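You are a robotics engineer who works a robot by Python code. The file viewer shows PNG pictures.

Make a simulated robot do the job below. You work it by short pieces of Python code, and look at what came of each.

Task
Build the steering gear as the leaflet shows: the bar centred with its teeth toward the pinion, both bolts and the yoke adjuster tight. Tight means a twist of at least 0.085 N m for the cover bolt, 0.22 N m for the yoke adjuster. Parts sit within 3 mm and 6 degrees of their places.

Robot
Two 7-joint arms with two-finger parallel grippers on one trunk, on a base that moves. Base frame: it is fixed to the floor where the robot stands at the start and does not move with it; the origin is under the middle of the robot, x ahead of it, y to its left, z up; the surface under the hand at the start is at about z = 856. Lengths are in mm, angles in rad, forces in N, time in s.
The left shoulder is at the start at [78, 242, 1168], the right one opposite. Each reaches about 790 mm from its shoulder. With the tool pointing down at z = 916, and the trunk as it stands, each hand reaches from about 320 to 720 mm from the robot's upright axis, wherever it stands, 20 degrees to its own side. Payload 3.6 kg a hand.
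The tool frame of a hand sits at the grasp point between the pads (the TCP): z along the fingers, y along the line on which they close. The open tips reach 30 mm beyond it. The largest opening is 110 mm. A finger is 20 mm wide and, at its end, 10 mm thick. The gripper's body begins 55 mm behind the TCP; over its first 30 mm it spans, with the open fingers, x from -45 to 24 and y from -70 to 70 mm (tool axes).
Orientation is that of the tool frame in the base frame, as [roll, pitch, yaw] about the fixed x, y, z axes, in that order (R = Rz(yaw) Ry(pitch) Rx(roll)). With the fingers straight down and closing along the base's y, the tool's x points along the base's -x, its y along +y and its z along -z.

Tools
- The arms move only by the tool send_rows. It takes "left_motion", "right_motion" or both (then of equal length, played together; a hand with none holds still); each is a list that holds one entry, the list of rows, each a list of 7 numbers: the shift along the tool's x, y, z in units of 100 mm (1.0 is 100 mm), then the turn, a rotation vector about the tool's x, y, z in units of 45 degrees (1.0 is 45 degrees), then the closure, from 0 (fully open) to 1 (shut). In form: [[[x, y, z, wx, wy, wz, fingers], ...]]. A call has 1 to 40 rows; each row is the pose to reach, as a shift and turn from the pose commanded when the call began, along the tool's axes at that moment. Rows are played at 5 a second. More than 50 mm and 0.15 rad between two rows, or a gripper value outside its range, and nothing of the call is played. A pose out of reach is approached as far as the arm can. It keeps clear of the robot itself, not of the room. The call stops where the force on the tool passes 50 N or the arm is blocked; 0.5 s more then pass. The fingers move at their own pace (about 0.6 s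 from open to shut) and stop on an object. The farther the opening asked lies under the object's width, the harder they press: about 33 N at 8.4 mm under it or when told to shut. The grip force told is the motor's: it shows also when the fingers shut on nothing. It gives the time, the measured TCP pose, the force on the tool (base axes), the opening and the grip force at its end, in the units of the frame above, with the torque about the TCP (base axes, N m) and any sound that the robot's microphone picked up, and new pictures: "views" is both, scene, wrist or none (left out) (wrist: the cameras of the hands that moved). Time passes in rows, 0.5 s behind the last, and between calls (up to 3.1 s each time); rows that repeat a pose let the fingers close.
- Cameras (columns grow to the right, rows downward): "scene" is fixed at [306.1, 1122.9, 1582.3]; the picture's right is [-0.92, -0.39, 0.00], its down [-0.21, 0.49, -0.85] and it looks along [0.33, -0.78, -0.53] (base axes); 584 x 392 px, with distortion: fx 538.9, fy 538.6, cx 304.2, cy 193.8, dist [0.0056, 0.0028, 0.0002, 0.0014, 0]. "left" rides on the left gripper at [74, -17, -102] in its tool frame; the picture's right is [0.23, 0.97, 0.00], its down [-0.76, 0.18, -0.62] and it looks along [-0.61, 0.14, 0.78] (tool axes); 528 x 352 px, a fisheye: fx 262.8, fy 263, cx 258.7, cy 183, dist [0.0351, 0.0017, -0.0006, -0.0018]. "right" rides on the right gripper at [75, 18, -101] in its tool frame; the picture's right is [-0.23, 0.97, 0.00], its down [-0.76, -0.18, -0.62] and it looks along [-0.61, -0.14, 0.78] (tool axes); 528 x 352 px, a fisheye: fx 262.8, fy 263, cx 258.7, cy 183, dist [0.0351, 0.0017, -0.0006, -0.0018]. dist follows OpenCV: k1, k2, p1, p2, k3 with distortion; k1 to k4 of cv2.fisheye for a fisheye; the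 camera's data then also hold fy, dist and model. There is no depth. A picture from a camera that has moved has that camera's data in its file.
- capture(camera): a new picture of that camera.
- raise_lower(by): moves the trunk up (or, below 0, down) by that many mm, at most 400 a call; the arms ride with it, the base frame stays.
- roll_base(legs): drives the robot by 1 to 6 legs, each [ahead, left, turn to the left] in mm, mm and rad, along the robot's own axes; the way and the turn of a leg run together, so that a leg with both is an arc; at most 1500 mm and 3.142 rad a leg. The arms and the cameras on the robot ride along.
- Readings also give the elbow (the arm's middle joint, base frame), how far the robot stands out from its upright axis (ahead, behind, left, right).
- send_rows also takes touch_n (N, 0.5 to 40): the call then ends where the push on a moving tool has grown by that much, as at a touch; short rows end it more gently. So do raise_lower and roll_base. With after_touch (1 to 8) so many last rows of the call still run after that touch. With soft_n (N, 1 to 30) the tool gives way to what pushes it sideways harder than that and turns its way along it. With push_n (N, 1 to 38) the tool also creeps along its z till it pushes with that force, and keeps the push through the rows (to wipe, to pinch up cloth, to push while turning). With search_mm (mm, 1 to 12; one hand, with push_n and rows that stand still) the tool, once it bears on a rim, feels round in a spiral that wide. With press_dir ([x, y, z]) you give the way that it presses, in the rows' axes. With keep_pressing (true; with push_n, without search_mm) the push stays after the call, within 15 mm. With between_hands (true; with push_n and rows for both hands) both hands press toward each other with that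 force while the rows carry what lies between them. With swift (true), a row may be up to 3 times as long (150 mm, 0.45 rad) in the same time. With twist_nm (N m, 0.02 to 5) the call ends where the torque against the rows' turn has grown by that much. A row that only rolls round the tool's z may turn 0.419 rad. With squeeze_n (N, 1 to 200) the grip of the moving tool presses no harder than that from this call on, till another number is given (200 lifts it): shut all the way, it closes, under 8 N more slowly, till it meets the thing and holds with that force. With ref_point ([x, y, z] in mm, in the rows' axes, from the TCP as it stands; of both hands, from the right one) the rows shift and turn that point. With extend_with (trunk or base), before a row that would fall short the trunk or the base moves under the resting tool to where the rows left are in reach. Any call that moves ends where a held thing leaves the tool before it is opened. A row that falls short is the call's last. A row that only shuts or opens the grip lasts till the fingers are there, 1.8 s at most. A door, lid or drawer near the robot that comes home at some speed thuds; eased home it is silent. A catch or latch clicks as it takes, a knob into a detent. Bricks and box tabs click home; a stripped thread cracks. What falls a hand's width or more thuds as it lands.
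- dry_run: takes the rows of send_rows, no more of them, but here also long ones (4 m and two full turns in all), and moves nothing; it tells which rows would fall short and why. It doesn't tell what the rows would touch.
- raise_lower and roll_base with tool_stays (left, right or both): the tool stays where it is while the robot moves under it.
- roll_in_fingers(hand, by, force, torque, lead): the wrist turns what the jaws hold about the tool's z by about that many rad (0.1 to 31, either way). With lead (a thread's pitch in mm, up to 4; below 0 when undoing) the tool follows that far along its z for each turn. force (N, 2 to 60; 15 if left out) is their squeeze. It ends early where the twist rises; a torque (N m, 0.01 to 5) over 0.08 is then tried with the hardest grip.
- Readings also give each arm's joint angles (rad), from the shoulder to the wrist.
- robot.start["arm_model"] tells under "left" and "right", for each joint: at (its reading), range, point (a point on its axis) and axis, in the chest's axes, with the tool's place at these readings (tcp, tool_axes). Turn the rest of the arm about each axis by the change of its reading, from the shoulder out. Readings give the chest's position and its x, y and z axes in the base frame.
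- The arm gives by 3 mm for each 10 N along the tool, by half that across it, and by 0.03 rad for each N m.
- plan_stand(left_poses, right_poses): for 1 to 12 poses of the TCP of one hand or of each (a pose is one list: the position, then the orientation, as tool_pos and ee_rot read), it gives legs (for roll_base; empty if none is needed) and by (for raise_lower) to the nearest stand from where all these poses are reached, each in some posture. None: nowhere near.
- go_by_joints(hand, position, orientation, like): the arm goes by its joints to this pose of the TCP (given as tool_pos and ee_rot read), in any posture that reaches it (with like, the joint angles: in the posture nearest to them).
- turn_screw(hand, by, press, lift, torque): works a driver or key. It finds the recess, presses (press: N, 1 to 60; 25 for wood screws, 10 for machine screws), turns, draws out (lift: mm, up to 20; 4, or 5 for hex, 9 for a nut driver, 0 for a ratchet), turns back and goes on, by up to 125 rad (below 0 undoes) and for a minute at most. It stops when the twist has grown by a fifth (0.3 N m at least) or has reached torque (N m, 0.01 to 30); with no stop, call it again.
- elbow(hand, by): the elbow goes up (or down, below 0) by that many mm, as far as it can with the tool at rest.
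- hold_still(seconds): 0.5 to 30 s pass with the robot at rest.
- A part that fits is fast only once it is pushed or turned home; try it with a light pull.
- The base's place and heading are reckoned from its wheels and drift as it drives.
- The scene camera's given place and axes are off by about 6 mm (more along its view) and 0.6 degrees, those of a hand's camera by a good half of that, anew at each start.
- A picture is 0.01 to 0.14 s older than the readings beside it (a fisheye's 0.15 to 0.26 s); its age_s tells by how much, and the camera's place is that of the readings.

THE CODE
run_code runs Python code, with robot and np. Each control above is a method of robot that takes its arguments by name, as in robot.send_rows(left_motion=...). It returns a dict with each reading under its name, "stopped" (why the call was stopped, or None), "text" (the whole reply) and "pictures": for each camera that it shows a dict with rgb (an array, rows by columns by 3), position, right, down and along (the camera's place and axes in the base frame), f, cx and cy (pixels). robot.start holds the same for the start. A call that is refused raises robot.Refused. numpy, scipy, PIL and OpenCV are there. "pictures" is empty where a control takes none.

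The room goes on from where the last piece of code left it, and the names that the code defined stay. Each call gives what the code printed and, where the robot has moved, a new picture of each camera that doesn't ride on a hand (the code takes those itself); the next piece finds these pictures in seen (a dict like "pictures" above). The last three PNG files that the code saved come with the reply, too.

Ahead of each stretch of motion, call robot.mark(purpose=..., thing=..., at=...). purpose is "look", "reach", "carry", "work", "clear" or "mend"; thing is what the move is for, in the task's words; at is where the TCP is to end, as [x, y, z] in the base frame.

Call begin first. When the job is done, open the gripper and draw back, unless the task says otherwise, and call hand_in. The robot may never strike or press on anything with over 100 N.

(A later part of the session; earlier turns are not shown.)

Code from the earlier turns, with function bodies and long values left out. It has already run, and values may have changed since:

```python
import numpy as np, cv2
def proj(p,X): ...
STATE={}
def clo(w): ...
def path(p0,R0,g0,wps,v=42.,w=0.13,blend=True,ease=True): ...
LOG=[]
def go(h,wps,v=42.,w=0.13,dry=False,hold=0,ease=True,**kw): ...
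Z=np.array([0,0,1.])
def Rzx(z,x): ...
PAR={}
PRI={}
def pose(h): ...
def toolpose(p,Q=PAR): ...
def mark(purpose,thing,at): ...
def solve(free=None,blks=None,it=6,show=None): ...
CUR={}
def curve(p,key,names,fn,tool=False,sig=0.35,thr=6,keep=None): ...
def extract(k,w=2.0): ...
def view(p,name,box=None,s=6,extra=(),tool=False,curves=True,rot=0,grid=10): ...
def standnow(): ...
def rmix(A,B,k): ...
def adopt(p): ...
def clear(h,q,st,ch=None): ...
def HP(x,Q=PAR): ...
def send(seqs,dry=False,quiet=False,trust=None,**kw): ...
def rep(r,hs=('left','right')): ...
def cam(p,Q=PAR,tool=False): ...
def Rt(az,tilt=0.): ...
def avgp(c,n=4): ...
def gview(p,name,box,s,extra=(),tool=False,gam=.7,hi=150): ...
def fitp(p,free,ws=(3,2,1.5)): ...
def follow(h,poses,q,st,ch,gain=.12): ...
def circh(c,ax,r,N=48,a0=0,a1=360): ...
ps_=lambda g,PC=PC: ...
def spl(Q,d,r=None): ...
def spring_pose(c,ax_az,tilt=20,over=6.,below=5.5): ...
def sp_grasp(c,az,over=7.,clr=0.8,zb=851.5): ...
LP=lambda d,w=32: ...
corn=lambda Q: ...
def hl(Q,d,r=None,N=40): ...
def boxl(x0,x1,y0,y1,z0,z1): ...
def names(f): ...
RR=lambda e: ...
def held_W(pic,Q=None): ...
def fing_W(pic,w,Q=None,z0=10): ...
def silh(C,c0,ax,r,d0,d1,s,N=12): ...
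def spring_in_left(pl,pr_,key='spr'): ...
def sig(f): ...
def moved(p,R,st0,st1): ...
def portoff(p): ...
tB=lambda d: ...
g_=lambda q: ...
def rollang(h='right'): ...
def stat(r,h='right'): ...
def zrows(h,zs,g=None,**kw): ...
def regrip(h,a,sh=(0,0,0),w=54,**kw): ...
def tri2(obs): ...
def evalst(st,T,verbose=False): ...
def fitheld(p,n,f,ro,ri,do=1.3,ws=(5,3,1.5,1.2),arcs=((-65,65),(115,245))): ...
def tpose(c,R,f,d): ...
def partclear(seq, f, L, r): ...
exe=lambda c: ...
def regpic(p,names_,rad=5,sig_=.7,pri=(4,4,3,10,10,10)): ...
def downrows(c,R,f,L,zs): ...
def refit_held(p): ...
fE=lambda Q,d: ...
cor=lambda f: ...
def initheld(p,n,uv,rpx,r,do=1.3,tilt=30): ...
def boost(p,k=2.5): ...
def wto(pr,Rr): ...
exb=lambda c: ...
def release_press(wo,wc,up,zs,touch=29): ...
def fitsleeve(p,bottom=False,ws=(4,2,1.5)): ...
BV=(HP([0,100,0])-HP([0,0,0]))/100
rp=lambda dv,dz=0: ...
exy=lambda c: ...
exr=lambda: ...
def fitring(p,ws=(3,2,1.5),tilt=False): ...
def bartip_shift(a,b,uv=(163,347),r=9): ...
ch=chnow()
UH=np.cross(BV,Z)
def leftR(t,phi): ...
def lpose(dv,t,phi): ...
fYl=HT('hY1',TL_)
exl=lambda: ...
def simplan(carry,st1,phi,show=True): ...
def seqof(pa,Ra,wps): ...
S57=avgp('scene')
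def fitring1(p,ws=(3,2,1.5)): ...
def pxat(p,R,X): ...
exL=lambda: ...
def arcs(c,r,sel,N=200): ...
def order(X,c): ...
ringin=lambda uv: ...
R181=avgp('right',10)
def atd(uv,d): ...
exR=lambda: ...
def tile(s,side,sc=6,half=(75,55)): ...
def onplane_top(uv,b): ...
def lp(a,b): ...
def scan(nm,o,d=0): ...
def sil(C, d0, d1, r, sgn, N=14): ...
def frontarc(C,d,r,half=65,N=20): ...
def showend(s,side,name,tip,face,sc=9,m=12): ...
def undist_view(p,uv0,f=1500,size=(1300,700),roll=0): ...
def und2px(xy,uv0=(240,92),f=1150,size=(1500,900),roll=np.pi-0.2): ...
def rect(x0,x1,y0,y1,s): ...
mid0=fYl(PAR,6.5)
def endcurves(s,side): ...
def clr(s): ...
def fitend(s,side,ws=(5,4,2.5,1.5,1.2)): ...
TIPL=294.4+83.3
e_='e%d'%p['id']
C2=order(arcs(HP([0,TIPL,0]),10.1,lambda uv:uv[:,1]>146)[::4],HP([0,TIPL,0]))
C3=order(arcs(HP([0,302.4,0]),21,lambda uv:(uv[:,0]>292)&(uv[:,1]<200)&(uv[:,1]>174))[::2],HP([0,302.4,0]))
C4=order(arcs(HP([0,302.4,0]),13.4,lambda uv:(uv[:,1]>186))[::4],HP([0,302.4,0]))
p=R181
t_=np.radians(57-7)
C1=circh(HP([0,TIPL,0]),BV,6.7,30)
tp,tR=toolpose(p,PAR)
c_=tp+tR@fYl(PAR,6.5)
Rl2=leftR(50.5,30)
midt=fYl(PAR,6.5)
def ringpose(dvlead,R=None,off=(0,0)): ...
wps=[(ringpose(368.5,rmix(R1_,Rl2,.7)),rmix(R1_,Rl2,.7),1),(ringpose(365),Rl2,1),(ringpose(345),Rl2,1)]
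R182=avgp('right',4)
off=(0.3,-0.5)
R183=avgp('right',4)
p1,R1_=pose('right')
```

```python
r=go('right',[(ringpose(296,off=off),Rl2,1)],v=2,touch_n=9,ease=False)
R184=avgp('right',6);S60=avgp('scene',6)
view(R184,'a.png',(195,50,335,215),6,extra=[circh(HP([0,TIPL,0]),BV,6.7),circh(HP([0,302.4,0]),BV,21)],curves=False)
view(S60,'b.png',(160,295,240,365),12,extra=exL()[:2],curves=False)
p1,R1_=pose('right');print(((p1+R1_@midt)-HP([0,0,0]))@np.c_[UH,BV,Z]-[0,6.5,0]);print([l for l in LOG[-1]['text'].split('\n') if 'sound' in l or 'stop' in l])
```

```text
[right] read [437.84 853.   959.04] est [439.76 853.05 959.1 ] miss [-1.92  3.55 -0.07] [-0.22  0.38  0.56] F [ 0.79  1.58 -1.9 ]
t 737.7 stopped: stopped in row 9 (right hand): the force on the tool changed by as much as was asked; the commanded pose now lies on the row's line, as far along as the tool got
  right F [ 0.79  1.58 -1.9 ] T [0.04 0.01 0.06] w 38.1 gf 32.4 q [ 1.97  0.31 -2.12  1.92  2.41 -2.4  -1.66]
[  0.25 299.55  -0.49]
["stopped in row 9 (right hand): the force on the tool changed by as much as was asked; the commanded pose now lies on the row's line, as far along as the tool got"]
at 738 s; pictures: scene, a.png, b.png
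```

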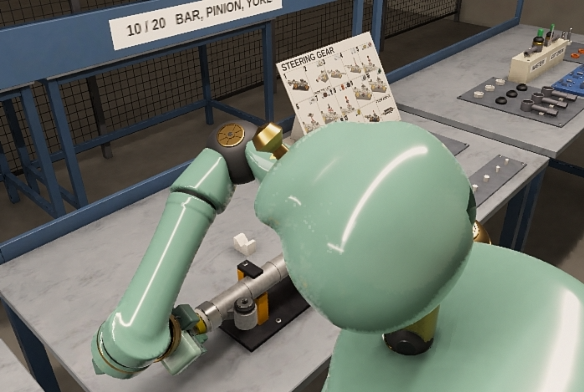

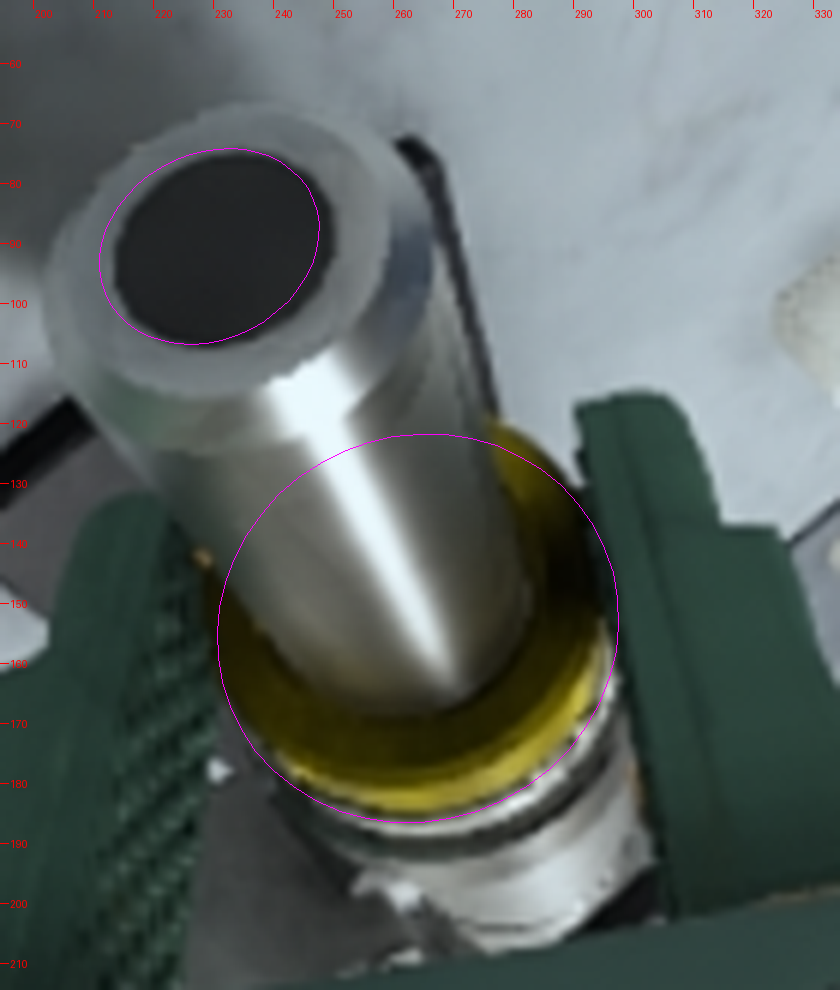

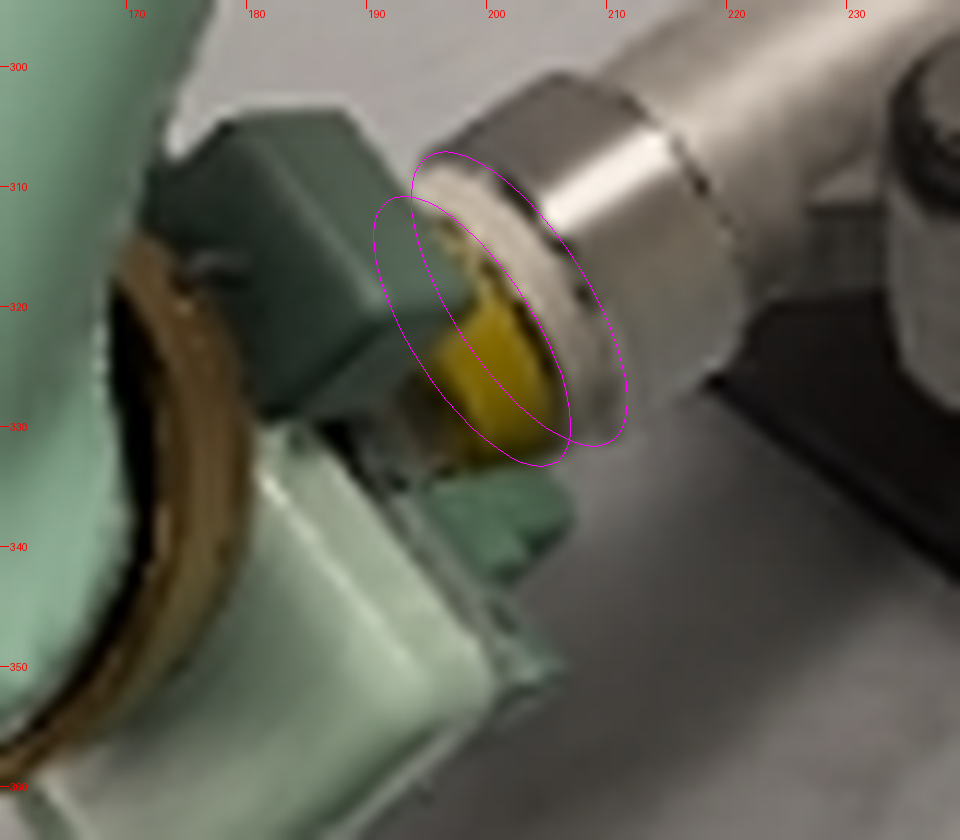

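```python
p1,R1_=pose('right');pg=p1+BV*21
mark('clear','left yellow ring',pg)
r=send({'right':[(p1+BV*.5,R1_,clo(47))]*2+path(p1+BV*.5,R1_,clo(47),[(pg,R1_,clo(47))],8,.13)})
mark('mend','bar',pg)
r=send({'right':[(pg,R1_,1.0)]*5});rep(r)
R185=avgp('right',8);S61=avgp('scene',8)
view(R185,'a.png',(195,50,335,215),6,extra=[circh(HP([0,TIPL,0]),BV,6.7),circh(HP([0,302.4,0]),BV,21)],curves=False)
view(S61,'b.png',(140,295,240,380),10,curves=False)
```

```text
[right] read [438.45 874.75 959.87] est [439.38 874.12 959.18] miss [-1.01  0.73  0.77] [-0.21  0.37  0.54] F [-0.6  -0.12 -0.1 ]
t 739.7 stopped: None
  right F [-0.6  -0.12 -0.1 ] T [ 0.03  0.02 -0.04] w 47.1 gf 0.1 q [ 1.96  0.25 -2.11  1.85  2.44 -2.4  -1.68]
  [right] read [436.92 875.85 959.08] est [439.22 874.23 959.1 ] miss [-2.51  1.87 -0.03] [ 0.12 -0.03  0.64] F [-0.23  1.29 -0.28]
t 740.8 stopped: None
  right F [ 0.2   1.46 -0.6 ] T [ 0.08 -0.06 -0.03] w 24.6 gf 33.1 q [ 1.96  0.26 -2.11  1.86  2.43 -2.4  -1.67]
t 740.8 stopped: None
  left F [-0.27  0.43 -0.1 ] T [0.04 0.   0.01] w 31.4 gf 0.1 q [ 0.59  1.28 -1.12  2.29  1.96  1.06  1.66]
  right F [ 0.2   1.46 -0.6 ] T [ 0.08 -0.06 -0.03] w 24.6 gf 33.1 q [ 1.96  0.26 -2.11  1.86  2.43 -2.4  -1.67]
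at 741 s; pictures: scene, a.png, b.png
```

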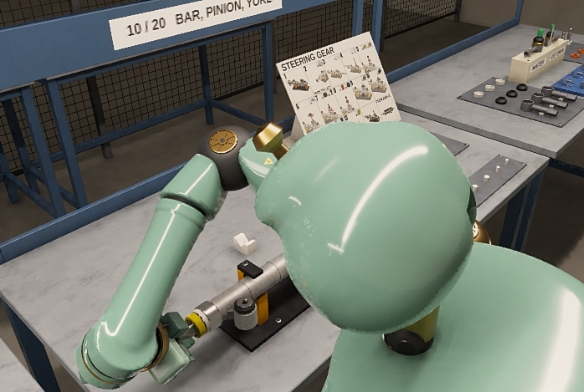

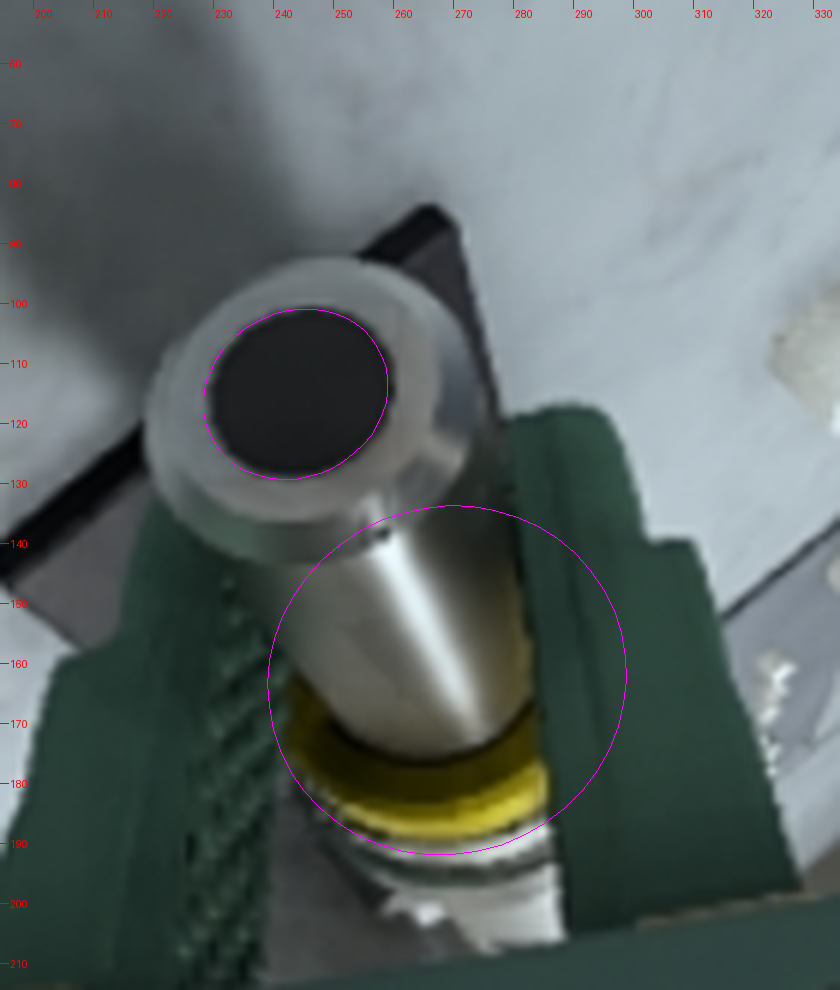

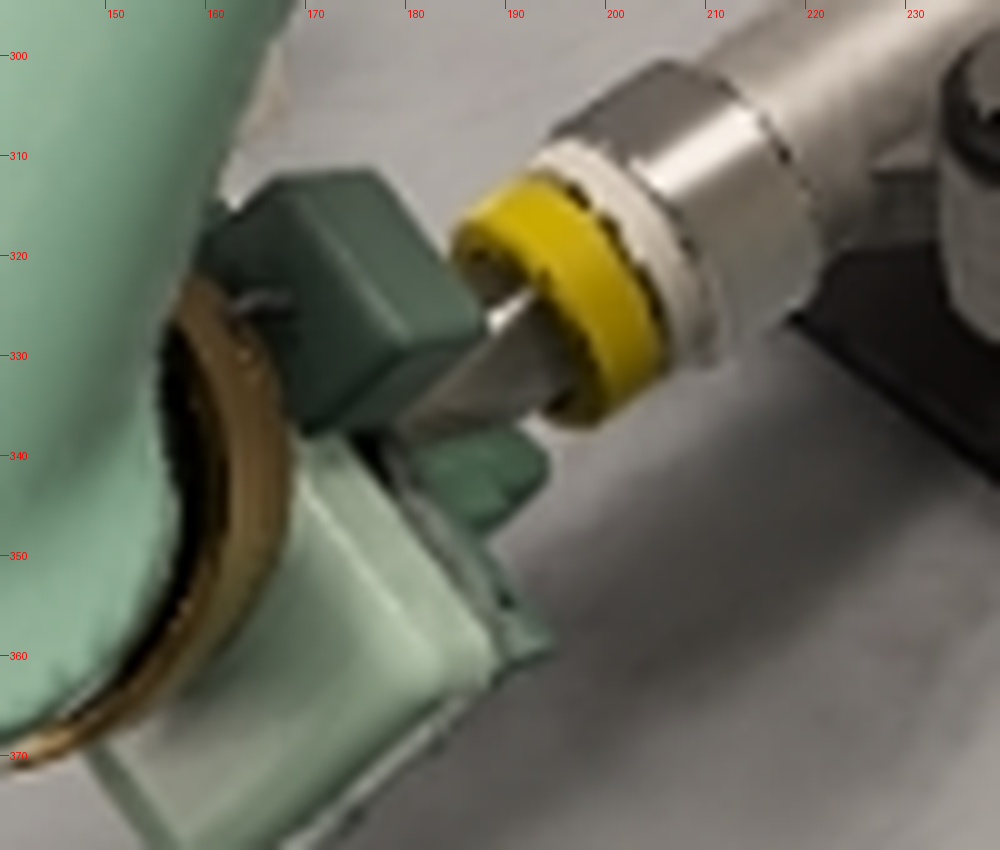

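```python
def lk(a,b,uv,r=5):
    ga,gb=[cv2.cvtColor(q['rgb'],cv2.COLOR_RGB2GRAY) for q in (a,b)]
    u1,st_,_=cv2.calcOpticalFlowPyrLK(ga,gb,np.float32([uv]),None,winSize=(2*r+1,2*r+1),maxLevel=1);return u1[0]-np.array(uv)
def barmove(Sa,Ra,Sb,Rb):
    C=cam(Sa,PAR,False);X=HP([-15,328,0]);J=(proj(C,X+BV)-proj(C,X))[0];d=lk(Sa,Sb,(188.,342.5))
    C=cam(Ra,PAR,False);X=HP([0,TIPL,0]);J2=(proj(C,X+BV)-proj(C,X))[0];d2=lk(Ra,Rb,(243.5,115),18)
    print('finger px',d.round(2),'along',round(d@J/(J@J),2),'| tip in hand px',d2.round(2),'slip',round(d2@J2/(J2@J2),2),'=> bar',round(d@J/(J@J)+d2@J2/(J2@J2),2))
pg,Rg=pose('right')
mark('mend','bar',pg-BV*4.5)
r=go('right',[(pg-BV*6.5,Rg,1.0)],v=1.3,touch_n=25,ease=False,hold=2)
R186=avgp('right',8);S62=avgp('scene',8)
barmove(S61,R185,S62,R186)
view(R186,'a.png',(195,50,335,215),6,curves=False)
view(S62,'b.png',(140,295,240,380),10,curves=False)
print([l for l in LOG[-1]['text'].split('\n') if 'sound' in l or 'stop' in l])
```

```text
[right] read [436.64 869.15 958.47] est [439.31 867.73 959.1 ] miss [-2.63  1.49 -0.64] [-0.06  0.2   0.36] F [0.05 4.28 0.21]
t 742.4 stopped: None
  right F [0.03 5.57 0.6 ] T [ 0.07  0.04 -0.13] w 24.4 gf 33.0 q [ 1.96  0.27 -2.12  1.87  2.42 -2.4  -1.67]
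finger px [ 7.6  -8.05] along -17.48 | tip in hand px [-0.16  0.01] slip 0.06 => bar -17.42
[]
at 742 s; pictures: scene, a.png, b.png
```

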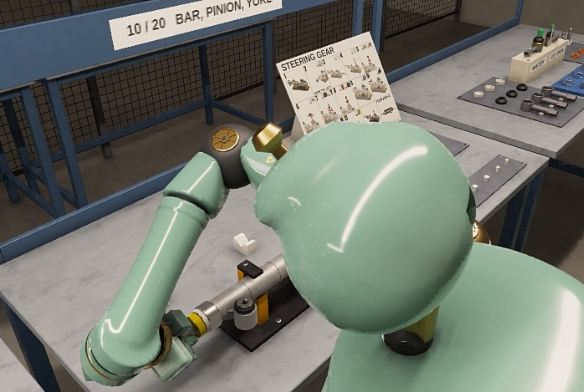

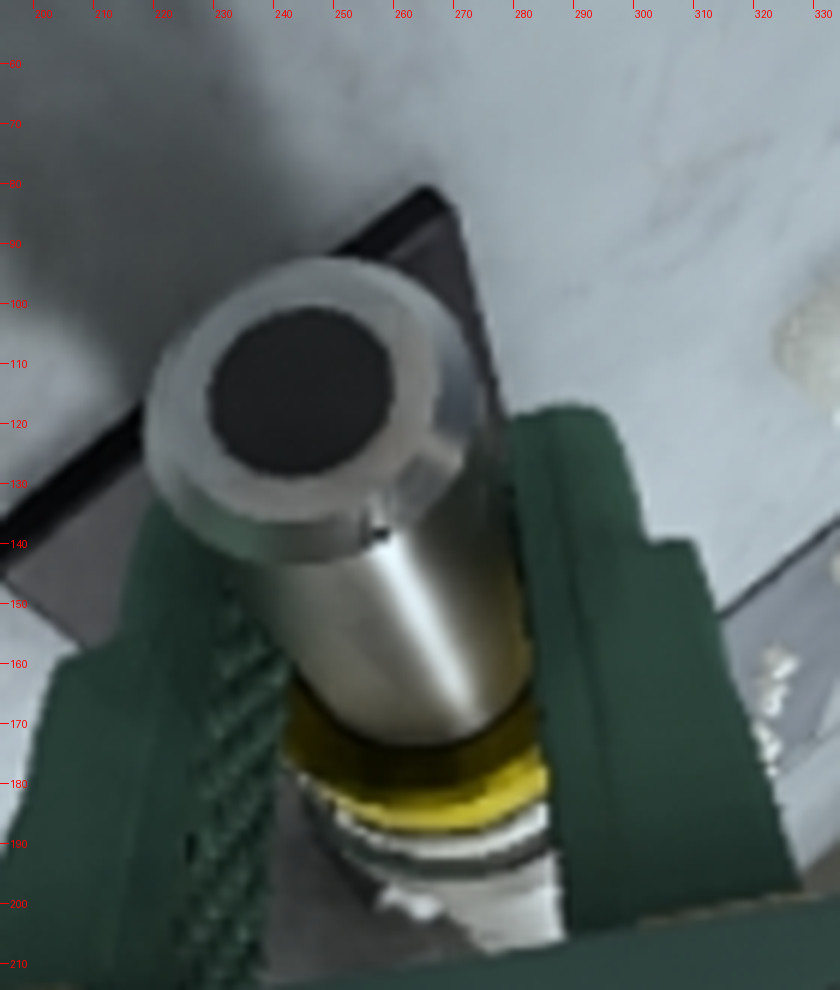

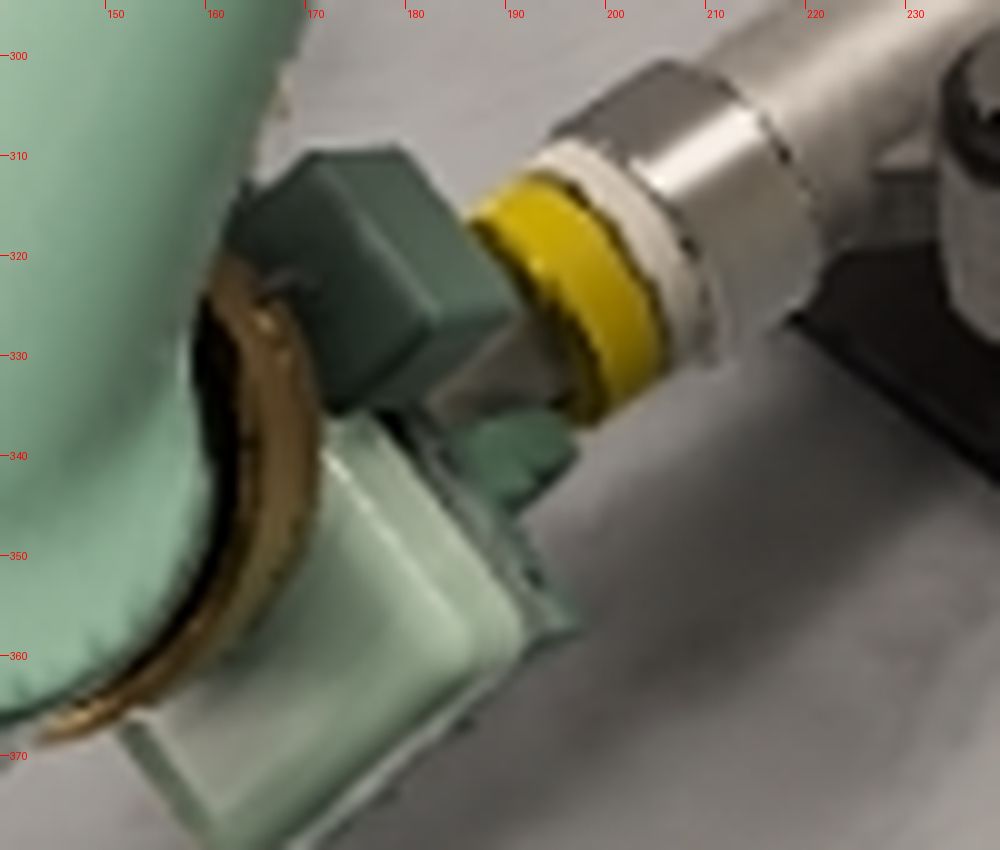

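```python
def lk2(a,b,uv,g,r=5):
    ga,gb=[cv2.cvtColor(q['rgb'],cv2.COLOR_RGB2GRAY) for q in (a,b)]
    u1,st_,_=cv2.calcOpticalFlowPyrLK(ga,gb,np.float32([uv]),np.float32([np.array(uv)+g]),winSize=(2*r+1,2*r+1),maxLevel=0,flags=cv2.OPTFLOW_USE_INITIAL_FLOW);return u1[0]-np.array(uv)
C=cam(S61,PAR,False);pg_,Rg_=toolpose(R185,PAR)
for uv,Xt,r_ in [((191.,343.),[0,-17,25],4),((190.,357.),[0,-60,-55],5),((178.,358.),[24,-50,-75],7),((180.,326.),[75,18,-101],5)]:
    d=lk2(S61,S62,uv,np.array([2.9,-1.8]),r_);
    best=min([[Xt[0],Xt[1]*s_,Xt[2]] for s_ in (1,-1)],key=lambda X:np.linalg.norm(proj(C,(pg_+Rg_@X)[None])[0]-uv));X=pg_+Rg_@best
    J=(proj(C,X+BV)-proj(C,X))[0];print(uv,proj(C,X[None])[0].round(),d.round(2),J.round(3),'along',round(d@J/(J@J),2))
print('ring',lk2(S61,S62,(200.,327.),np.zeros(2),5))
```

```text
(191.0, 343.0) [188. 343.] [ 18.99 -16.32] [-0.51  0.36] along -39.99
(190.0, 357.0) [186. 372.] [ 3.06 -2.38] [-0.57  0.42] along -5.46
(178.0, 358.0) [164. 380.] [ 3.06 -2.41] [-0.6   0.44] along -5.22
(180.0, 326.0) [100. 367.] [ 3.11 -2.27] [-0.67  0.44] along -4.84
ring [ 0.08 -0.22]
at 742 s; pictures: none, as the robot has not moved
```

```python
p1,R1_=pose('right');g30=clo(30.5)
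mark('clear','bar',p1)
r=send({'right':[(p1+BV*1.0,R1_,1.0),(p1+BV*1.0,R1_,g30),(p1+BV*1.0,R1_,g30)]})
R187=avgp('right',6)
view(R187,'a.png',(195,50,335,215),6,curves=False)
print(lk2(R186,R187,(243.5,115),np.zeros(2),18))
```

```text
[right] read [437.1  868.8  958.86] est [439.08 868.74 959.08] miss [-2.19  0.12 -0.24] [-0.35 -0.04  0.3 ] F [ 0.19 -0.26  0.02]
t 743.1 stopped: None
  right F [-0.16  0.15  0.9 ] T [ 0.01  0.03 -0.01] w 30.4 gf 0.1 q [ 1.97  0.26 -2.12  1.87  2.43 -2.4  -1.67]
[-0.1 -2.1]
at 743 s; pictures: scene, a.png
```

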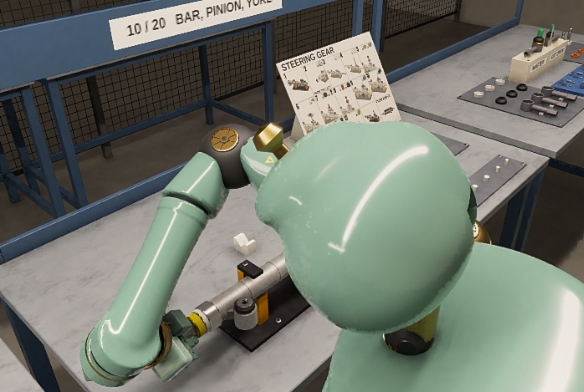

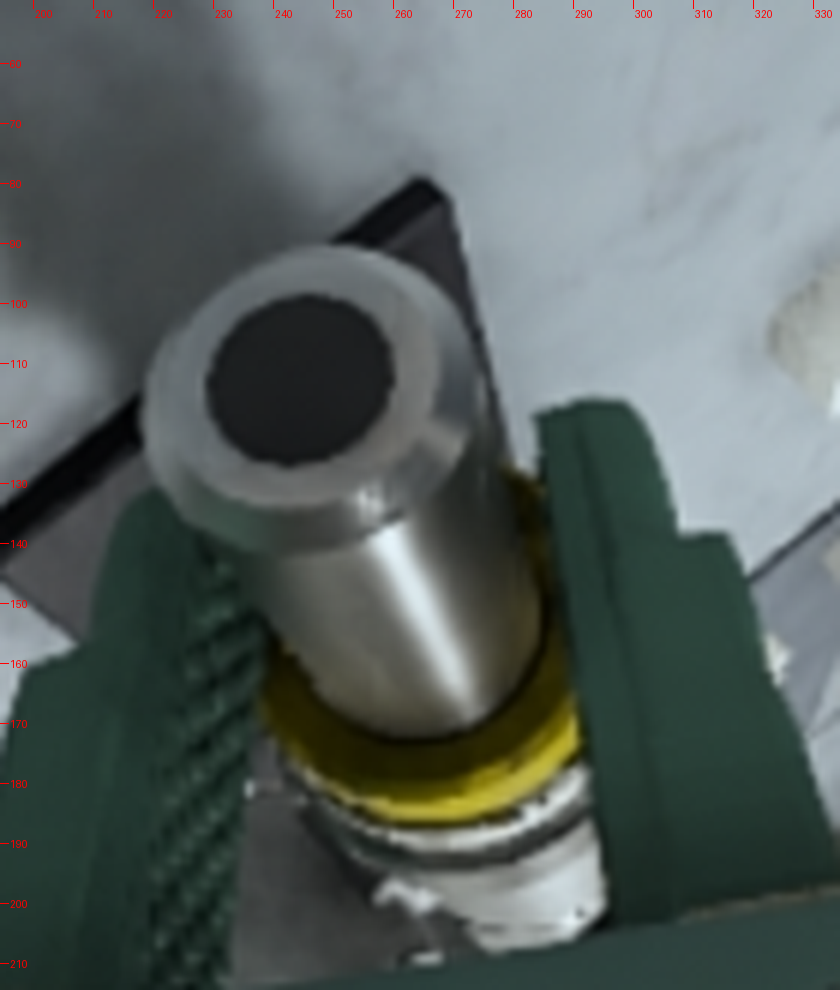

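```python
p1,R1_=pose('right')
mark('work','left yellow ring',p1-BV*6)
r=go('right',[(p1-BV*20,R1_,g30)],v=2,touch_n=29,ease=False)
R188=avgp('right',6);S63=avgp('scene',6)
view(R188,'a.png',(195,50,335,215),6,curves=False)
view(S63,'b.png',(160,295,240,365),12,curves=False)
print((pose('right')[0]-p1)@BV,[l for l in LOG[-1]['text'].split('\n') if 'sound' in l or 'stop' in l])
```

```text
[right] read [436.96 865.71 962.66] est [439.12 865.73 959.08] miss [-1.92 17.03  3.55] [ 0.91 -0.17  0.59] F [ 0.18 11.4  -0.4 ]
t 745.5 stopped: stopped in row 10 (right hand): the force on the tool changed by as much as was asked; the commanded pose now lies on the row's line, as far along as the tool got
  right F [ 0.18 11.4  -0.4 ] T [ 0.22 -0.    0.05] w 30.4 gf 0.2 q [ 1.98  0.29 -2.11  1.9   2.41 -2.39 -1.67]
-3.0052284610137163 ["stopped in row 10 (right hand): the force on the tool changed by as much as was asked; the commanded pose now lies on the row's line, as far along as the tool got"]
at 746 s; pictures: scene, a.png, b.png
```

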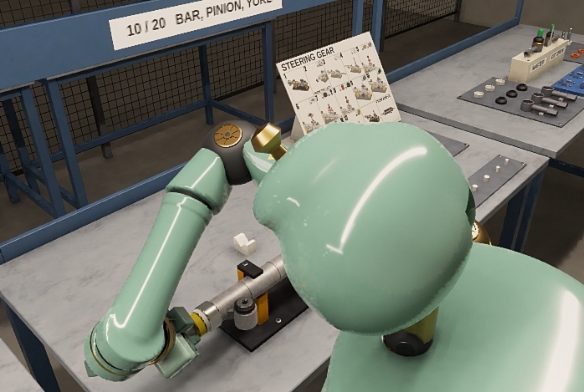

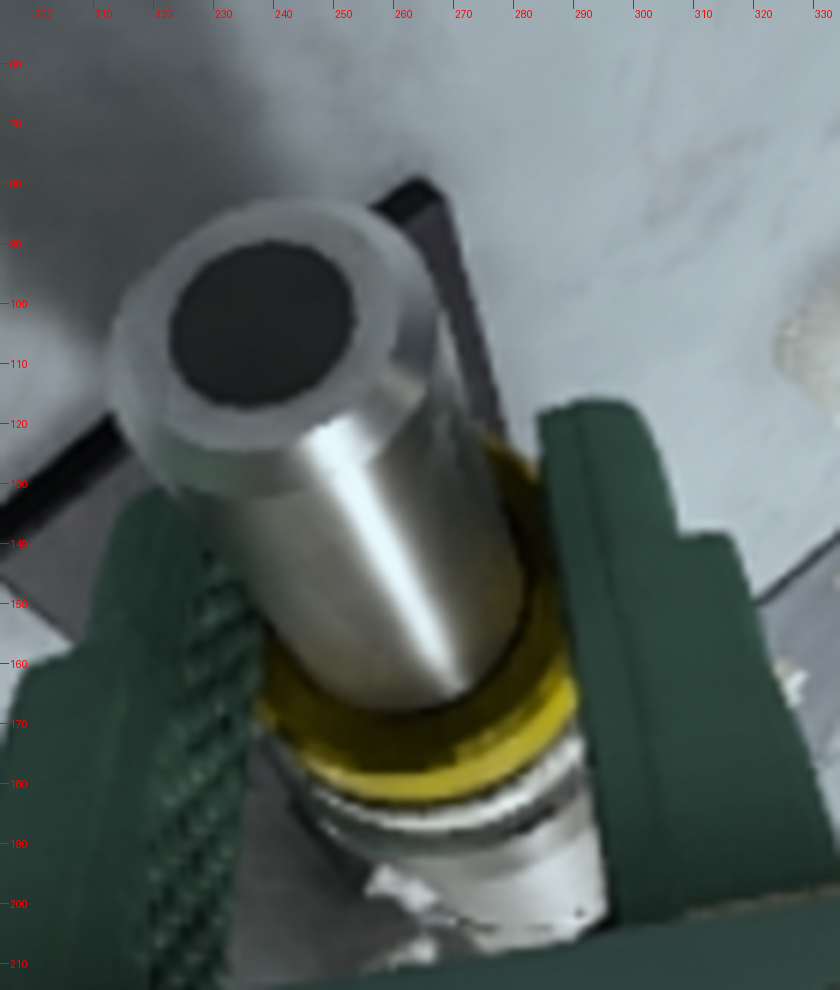

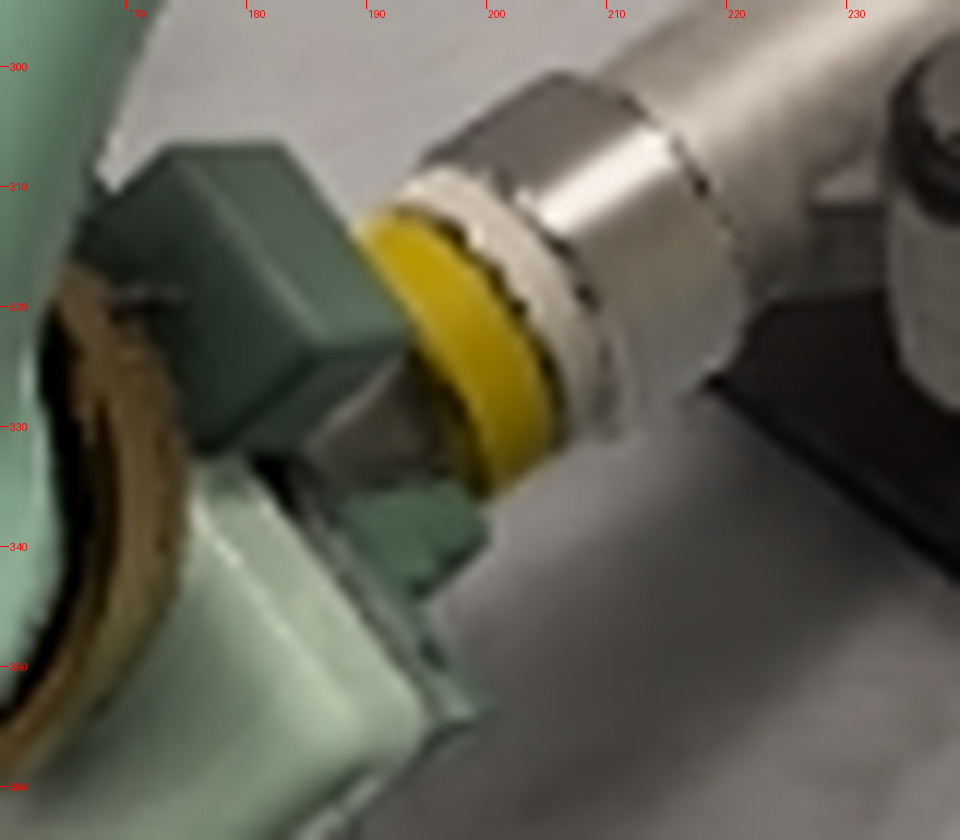

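```python
p1,R1_=pose('right');stn=standnow();q1=np.array(STATE['right_joint angles'])
def presspose(t,phi,dv):
    R=leftR(t,phi);return HP([0,dv,0])-R@[10,0,26],R
pw=p1+BV*8;pu=pw-R1_[:,2]*55
res=[]
for t,phi in [(100,10),(105,25),(110,40),(120,25)]:
    pe,Re=presspose(t,phi,-107.1);ph,_=presspose(t,phi,-125);pa=ph-Re[:,2]*55
    for nm,mids in {'over':[((470,760,1130),.3),((480,520,1175),.65),((470,385,1100),1.)],'front':[((390,700,1040),.3),((370,520,1060),.7)],'front2':[((400,700,1080),.3),((385,520,1100),.7)]}.items():
        wps=[(pw,R1_),(pu,R1_)]+[(np.array(m_,float),rmix(R1_,Re,f_)) for m_,f_ in mids]+[(pa,Re),(ph,Re),(pe,Re)]
        sq=seqof(p1,R1_,wps);m,e,j,qs=follow('right',sq,q1,stn,ch)
        cl=min(clear('right',x[0],stn,ch)[0] for x in qs[4:-3]);pc=min(partclear([(a,b,1) for a,b in sq[4:-5]],fE,10,10))
        print(t,phi,nm,round(m,2),round(e,3),round(j,2),cl,pc,'end',qs[-1][0].round(2),qs[-1][1].round(),round(qs[-1][2],2),len(sq))
```

```text
100 10 over 0.0 0.445 0.37 (92, 'cam', 'pinion') (33, 0) end [ 2.94  2.27 -2.    1.78  2.63 -2.86 -3.  ] [189. 420. 994.] 0.0 28
100 10 front 0.0 0.446 0.23 (41, 'palm', 'pinion') (25, 9) end [ 2.94  2.27 -2.    1.78  2.63 -2.86 -3.  ] [189. 420. 994.] 0.0 24
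100 10 front2 0.0 0.445 0.33 (58, 'palm', 'pinion') (30, 0) end [ 2.94  2.27 -2.    1.78  2.63 -2.86 -3.  ] [189. 420. 994.] 0.0 24
105 25 over 0.0 0.609 0.22 (99, 'palm', 'pinion') (30, 0) end [ 2.97  2.47 -1.85  1.87  2.57 -2.86 -3.  ] [159. 450. 950.] 0.0 29
105 25 front 0.0 0.609 0.29 (32, 'palm', 'pinion') (24, 9) end [ 2.97  2.47 -1.85  1.87  2.57 -2.86 -3.  ] [159. 450. 950.] 0.0 24
105 25 front2 0.0 0.61 0.25 (73, 'palm', 'pinion') (29, 0) end [ 2.97  2.47 -1.85  1.87  2.57 -2.86 -3.  ] [159. 450. 950.] 0.0 25
110 40 over 0.0 0.828 0.26 (77, 'palm', 'pinion') (27, 0) end [ 2.97  2.57 -1.71  1.94  2.55 -2.86 -3.  ] [141. 465. 934.] 0.0 29
110 40 front 0.0 0.829 0.38 (19, 'palm', 'pinion') (22, 9) end [ 2.97  2.57 -1.71  1.94  2.55 -2.86 -3.  ] [141. 465. 934.] 0.0 24
110 40 front2 0.0 0.829 0.3 (71, 'palm', 'pinion') (29, 0) end [ 2.97  2.57 -1.71  1.94  2.55 -2.86 -3.  ] [141. 465. 934.] 0.0 25
120 25 over 0.0 0.702 0.25 (100, 'palm', 'pinion') (29, 0) end [ 2.97  2.4  -1.83  1.61  2.85 -2.86 -3.  ] [171. 437. 967.] 0.0 29
120 25 front 0.0 0.702 0.3 (32, 'palm', 'pinion') (23, 9) end [ 2.97  2.4  -1.83  1.61  2.85 -2.86 -3.  ] [171. 437. 967.] 0.0 25
120 25 front2 0.0 0.702 0.26 (78, 'palm', 'pinion') (28, 0) end [ 2.97  2.4  -1.83  1.61  2.85 -2.86 -3.  ] [171. 437. 967.] 0.0 25
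at 746 s; pictures: none, as the robot has not moved
```

```python
def rightR(t,phi):
    t=np.radians(t);f_=np.radians(phi);a_=BV;e_=-Z*np.cos(f_)+UH*np.sin(f_)
    return Rzx(a_*np.cos(t)+e_*np.sin(t),e_*np.cos(t)-a_*np.sin(t))
def pressR(t,phi,dv):
    R=rightR(t,phi);return HP([0,dv,0])-R@[-10,0,29.5],R
cp=np.array([500,780,1150.]);Rc=Rt(15,12)
sqa=seqof(p1,R1_,[(pw,R1_),(pu,R1_),(cp,Rc)]);m,e,j,qsa=follow('right',sqa,q1,stn,ch);print('up',round(m,2),e,qsa[-1][0].round(2))
for st2 in [stn,np.array([-50,600,15.]),np.array([-50,450,20.]),np.array([-45,360,30.])]:
  pc_,Rc_=moved(cp,Rc,stn,st2)
  for t,phi in [(57,25),(70,20),(80,30),(57,45)]:
    pe,Re=pressR(t,phi,-107.1);ph,_=pressR(t,phi,-125);pa=ph-Re[:,2]*55
    mids=[(np.array([490,520,1175.]),rmix(Rc_,Re,.5)),(np.array([460,370,1100.]),rmix(Rc_,Re,.9))] if pc_[1]>560 else [(np.array([470,350,1080.]),rmix(Rc_,Re,.7))]
    sq=seqof(pc_,Rc_,mids+[(pa,Re),(ph,Re),(pe,Re)]);m,e,j,qs=follow('right',sq,qsa[-1][0],st2,ch)
    cl=min(clear('right',x[0],st2,ch)[0] for x in qs[:-3]);pc=min(partclear([(a,b,1) for a,b in sq[:-5]],fE,10,10))
    print(st2.round(),pc_.round(),t,phi,round(m,2),round(e,3),round(j,2),cl,pc,'end',qs[-1][0].round(2),qs[-1][1].round(),round(qs[-1][2],2),len(sq))
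```

```text
up 0.3 1.937923815432221e-09 [ 2.34  1.06 -1.75  1.95  2.49 -2.07 -1.38]
[-43. 860.  25.] [ 500.  780. 1150.] 57 25 0.01 0.0 0.09 (96, 'palm', 'pinion') (35, 0) end [ 2.18  2.24 -1.83  1.58  2.48 -1.69 -1.42] [ 103.  372. 1088.] 0.33 23
[-43. 860.  25.] [ 500.  780. 1150.] 70 20 0.02 0.0 0.1 (102, 'palm', 'pinion') (37, 0) end [ 2.06  2.23 -1.75  1.76  2.25 -1.63 -1.2 ] [  99.  367. 1108.] 0.34 22
[-43. 860.  25.] [ 500.  780. 1150.] 80 30 0.16 0.0 0.1 (100, 'palm', 'pinion') (37, 0) end [ 2.16  2.37 -1.77  1.98  1.93 -1.5  -1.16] [  63.  381. 1077.] 0.19 22
[-43. 860.  25.] [ 500.  780. 1150.] 57 45 0.12 0.0 0.11 (89, 'palm', 'pinion') (33, 0) end [ 2.35  2.44 -1.85  1.67  2.39 -1.54 -1.73] [  64.  399. 1032.] 0.12 23
[-50. 600.  15.] [ 471.  427. 1150.] 57 25 0.27 0.0 0.12 (94, 'palm', 'bar') (44, 2) end [ 1.61  1.63 -1.67  2.24  1.77 -0.8  -0.69] [ 178.   87. 1163.] 0.27 20
[-50. 600.  15.] [ 471.  427. 1150.] 70 20 0.21 0.0 0.11 (103, 'palm', 'pinion') (53, 2) end [ 1.68  1.51 -1.63  2.28  1.7  -1.18 -0.25] [ 213.  100. 1163.] 0.24 19
[-50. 600.  15.] [ 471.  427. 1150.] 80 30 0.01 0.0 0.15 (103, 'palm', 'pinion') (51, 2) end [ 1.64  1.47 -1.63  2.44  1.38 -1.36  0.11] [ 225.  106. 1160.] 0.08 19
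[-50. 600.  15.] [ 471.  427. 1150.] 57 45 0.1 0.0 0.27 (92, 'palm', 'bar') (37, 2) end [ 1.7   1.73 -1.93  2.38  0.99 -0.46 -0.46] [ 146.   79. 1158.] 0.14 19
[-50. 450.  20.] [ 484.  323. 1150.] 57 25 0.07 0.0 0.14 (95, 'palm', 'bar') (45, 2) end [ 1.53  1.31 -1.59  2.36  1.28 -0.96  0.11] [ 306.   10. 1145.] 0.15 20
[-50. 450.  20.] [ 484.  323. 1150.] 70 20 0.11 0.0 0.13 (106, 'palm', 'bar') (51, 2) end [ 1.65  1.15 -1.6   2.32  1.52 -1.36  0.34] [ 342.   45. 1154.] 0.19 20
[-50. 450.  20.] [ 484.  323. 1150.] 80 30 0.0 0.014 0.19 (111, 'palm', 'bar') (49, 2) end [ 1.68  1.01 -1.67  2.41  1.42 -1.7   0.69] [ 368.   79. 1155.] 0.11 20
[-50. 450.  20.] [ 484.  323. 1150.] 57 45 0.0 0.234 0.26 (74, 'palm', 'bar') (35, 2) end [ 1.4   1.32 -1.65  2.5   0.6  -1.    0.4 ] [ 298.    5. 1131.] 0.02 20
[-45. 360.  30.] [ 503.  327. 1150.] 57 25 0.0 0.073 0.15 (89, 'palm', 'bar') (41, 2) end [ 1.51  1.26 -1.58  2.43  1.13 -1.14  0.49] [ 390.    0. 1140.] 0.08 22
[-45. 360.  30.] [ 503.  327. 1150.] 70 20 0.04 0.0 0.14 (105, 'palm', 'bar') (48, 2) end [ 1.66  1.1  -1.61  2.36  1.48 -1.49  0.66] [ 420.   44. 1154.] 0.15 22
[-45. 360.  30.] [ 503.  327. 1150.] 80 30 0.0 0.033 0.19 (109, 'palm', 'bar') (47, 2) end [ 1.73  0.92 -1.72  2.4   1.5  -1.86  1.  ] [ 441.   95. 1162.] 0.11 22
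[-45. 360.  30.] [ 503.  327. 1150.] 57 45 0.0 0.443 0.2 (56, 'palm', 'bar') (34, 2) end [ 1.37  1.22 -1.64  2.51  0.62 -1.36  0.71] [ 393.    8. 1117.] 0.0 21
at 746 s; pictures: none, as the robot has not moved
```

```python
cp=np.array([530,770,1160.]);Rc=Rt(15,12);g44=clo(46)
wps=[(p1+BV*7,R1_,clo(34)),(p1+BV*12-R1_[:,2]*12,R1_,g44),(p1+BV*12-R1_[:,2]*60,R1_,g44),(cp,Rc,clo(31))]
sq=path(p1,R1_,g30,wps[:2],8,.13)+path(*wps[1],wps[2:],40,.13)
print(len(sq),partclear(sq,fE,10,10));send({'right':sq},dry=True)
mark('clear','left yellow ring',cp)
r=send({'right':sq})
R189=avgp('right',8);S64=avgp('scene',8)
def tipshift(b,g=-5.):
    C=cam(S57,PAR,False);J=(proj(C,HP([0,TIPL+1,0]))-proj(C,HP([0,TIPL,0])))[0];d=lk2(S57,b,(160.,349.),g*J,7);return d.round(2),round(float(d@J/(J@J)),2)
print(tipshift(S64))
view(S64,'a.png',(140,295,240,365),10,curves=False)
view(R189,'b.png',(0,0,528,352),2,curves=False)
uv=proj(cam(R189,PAR,False),HP([0,-125,0])[None])[0];print(uv)
view(R189,'c.png',(int(uv[0])-35,int(uv[1])-22,min(int(uv[0])+30,528),int(uv[1])+23),14,extra=exR()[:2],curves=False)
```

```text
19 [(-22, 2), (-21, 2), (-17, 2), (-14, 2), (-13, 2), (2, 2), (26, 2), (29, 2), (36, 2), (46, 2), (59, 2), (70, 3), (83, 3), (98, 3), (115, 3), (133, 3), (153, 3), (162, 6), (166, 6)]
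every row is in reach
  [right] read [ 527.87  768.16 1161.49] est [ 529.36  769.45 1160.45] miss [-2.18 -1.78  1.49] [ 0.02 -0.05  0.07] F [-0.12 -0.26  0.  ]
t 750.7 stopped: None
  right F [-0.12 -0.26  0.  ] T [-0.03  0.01 -0.03] w 31.6 gf 0.1 q [ 2.37  1.04 -1.82  1.83  2.48 -2.05 -1.52]
(array([ 3.04, -2.12]), -5.59)
[481.57 173.17]
at 751 s; pictures: scene, a.png, b.png, c.png
```

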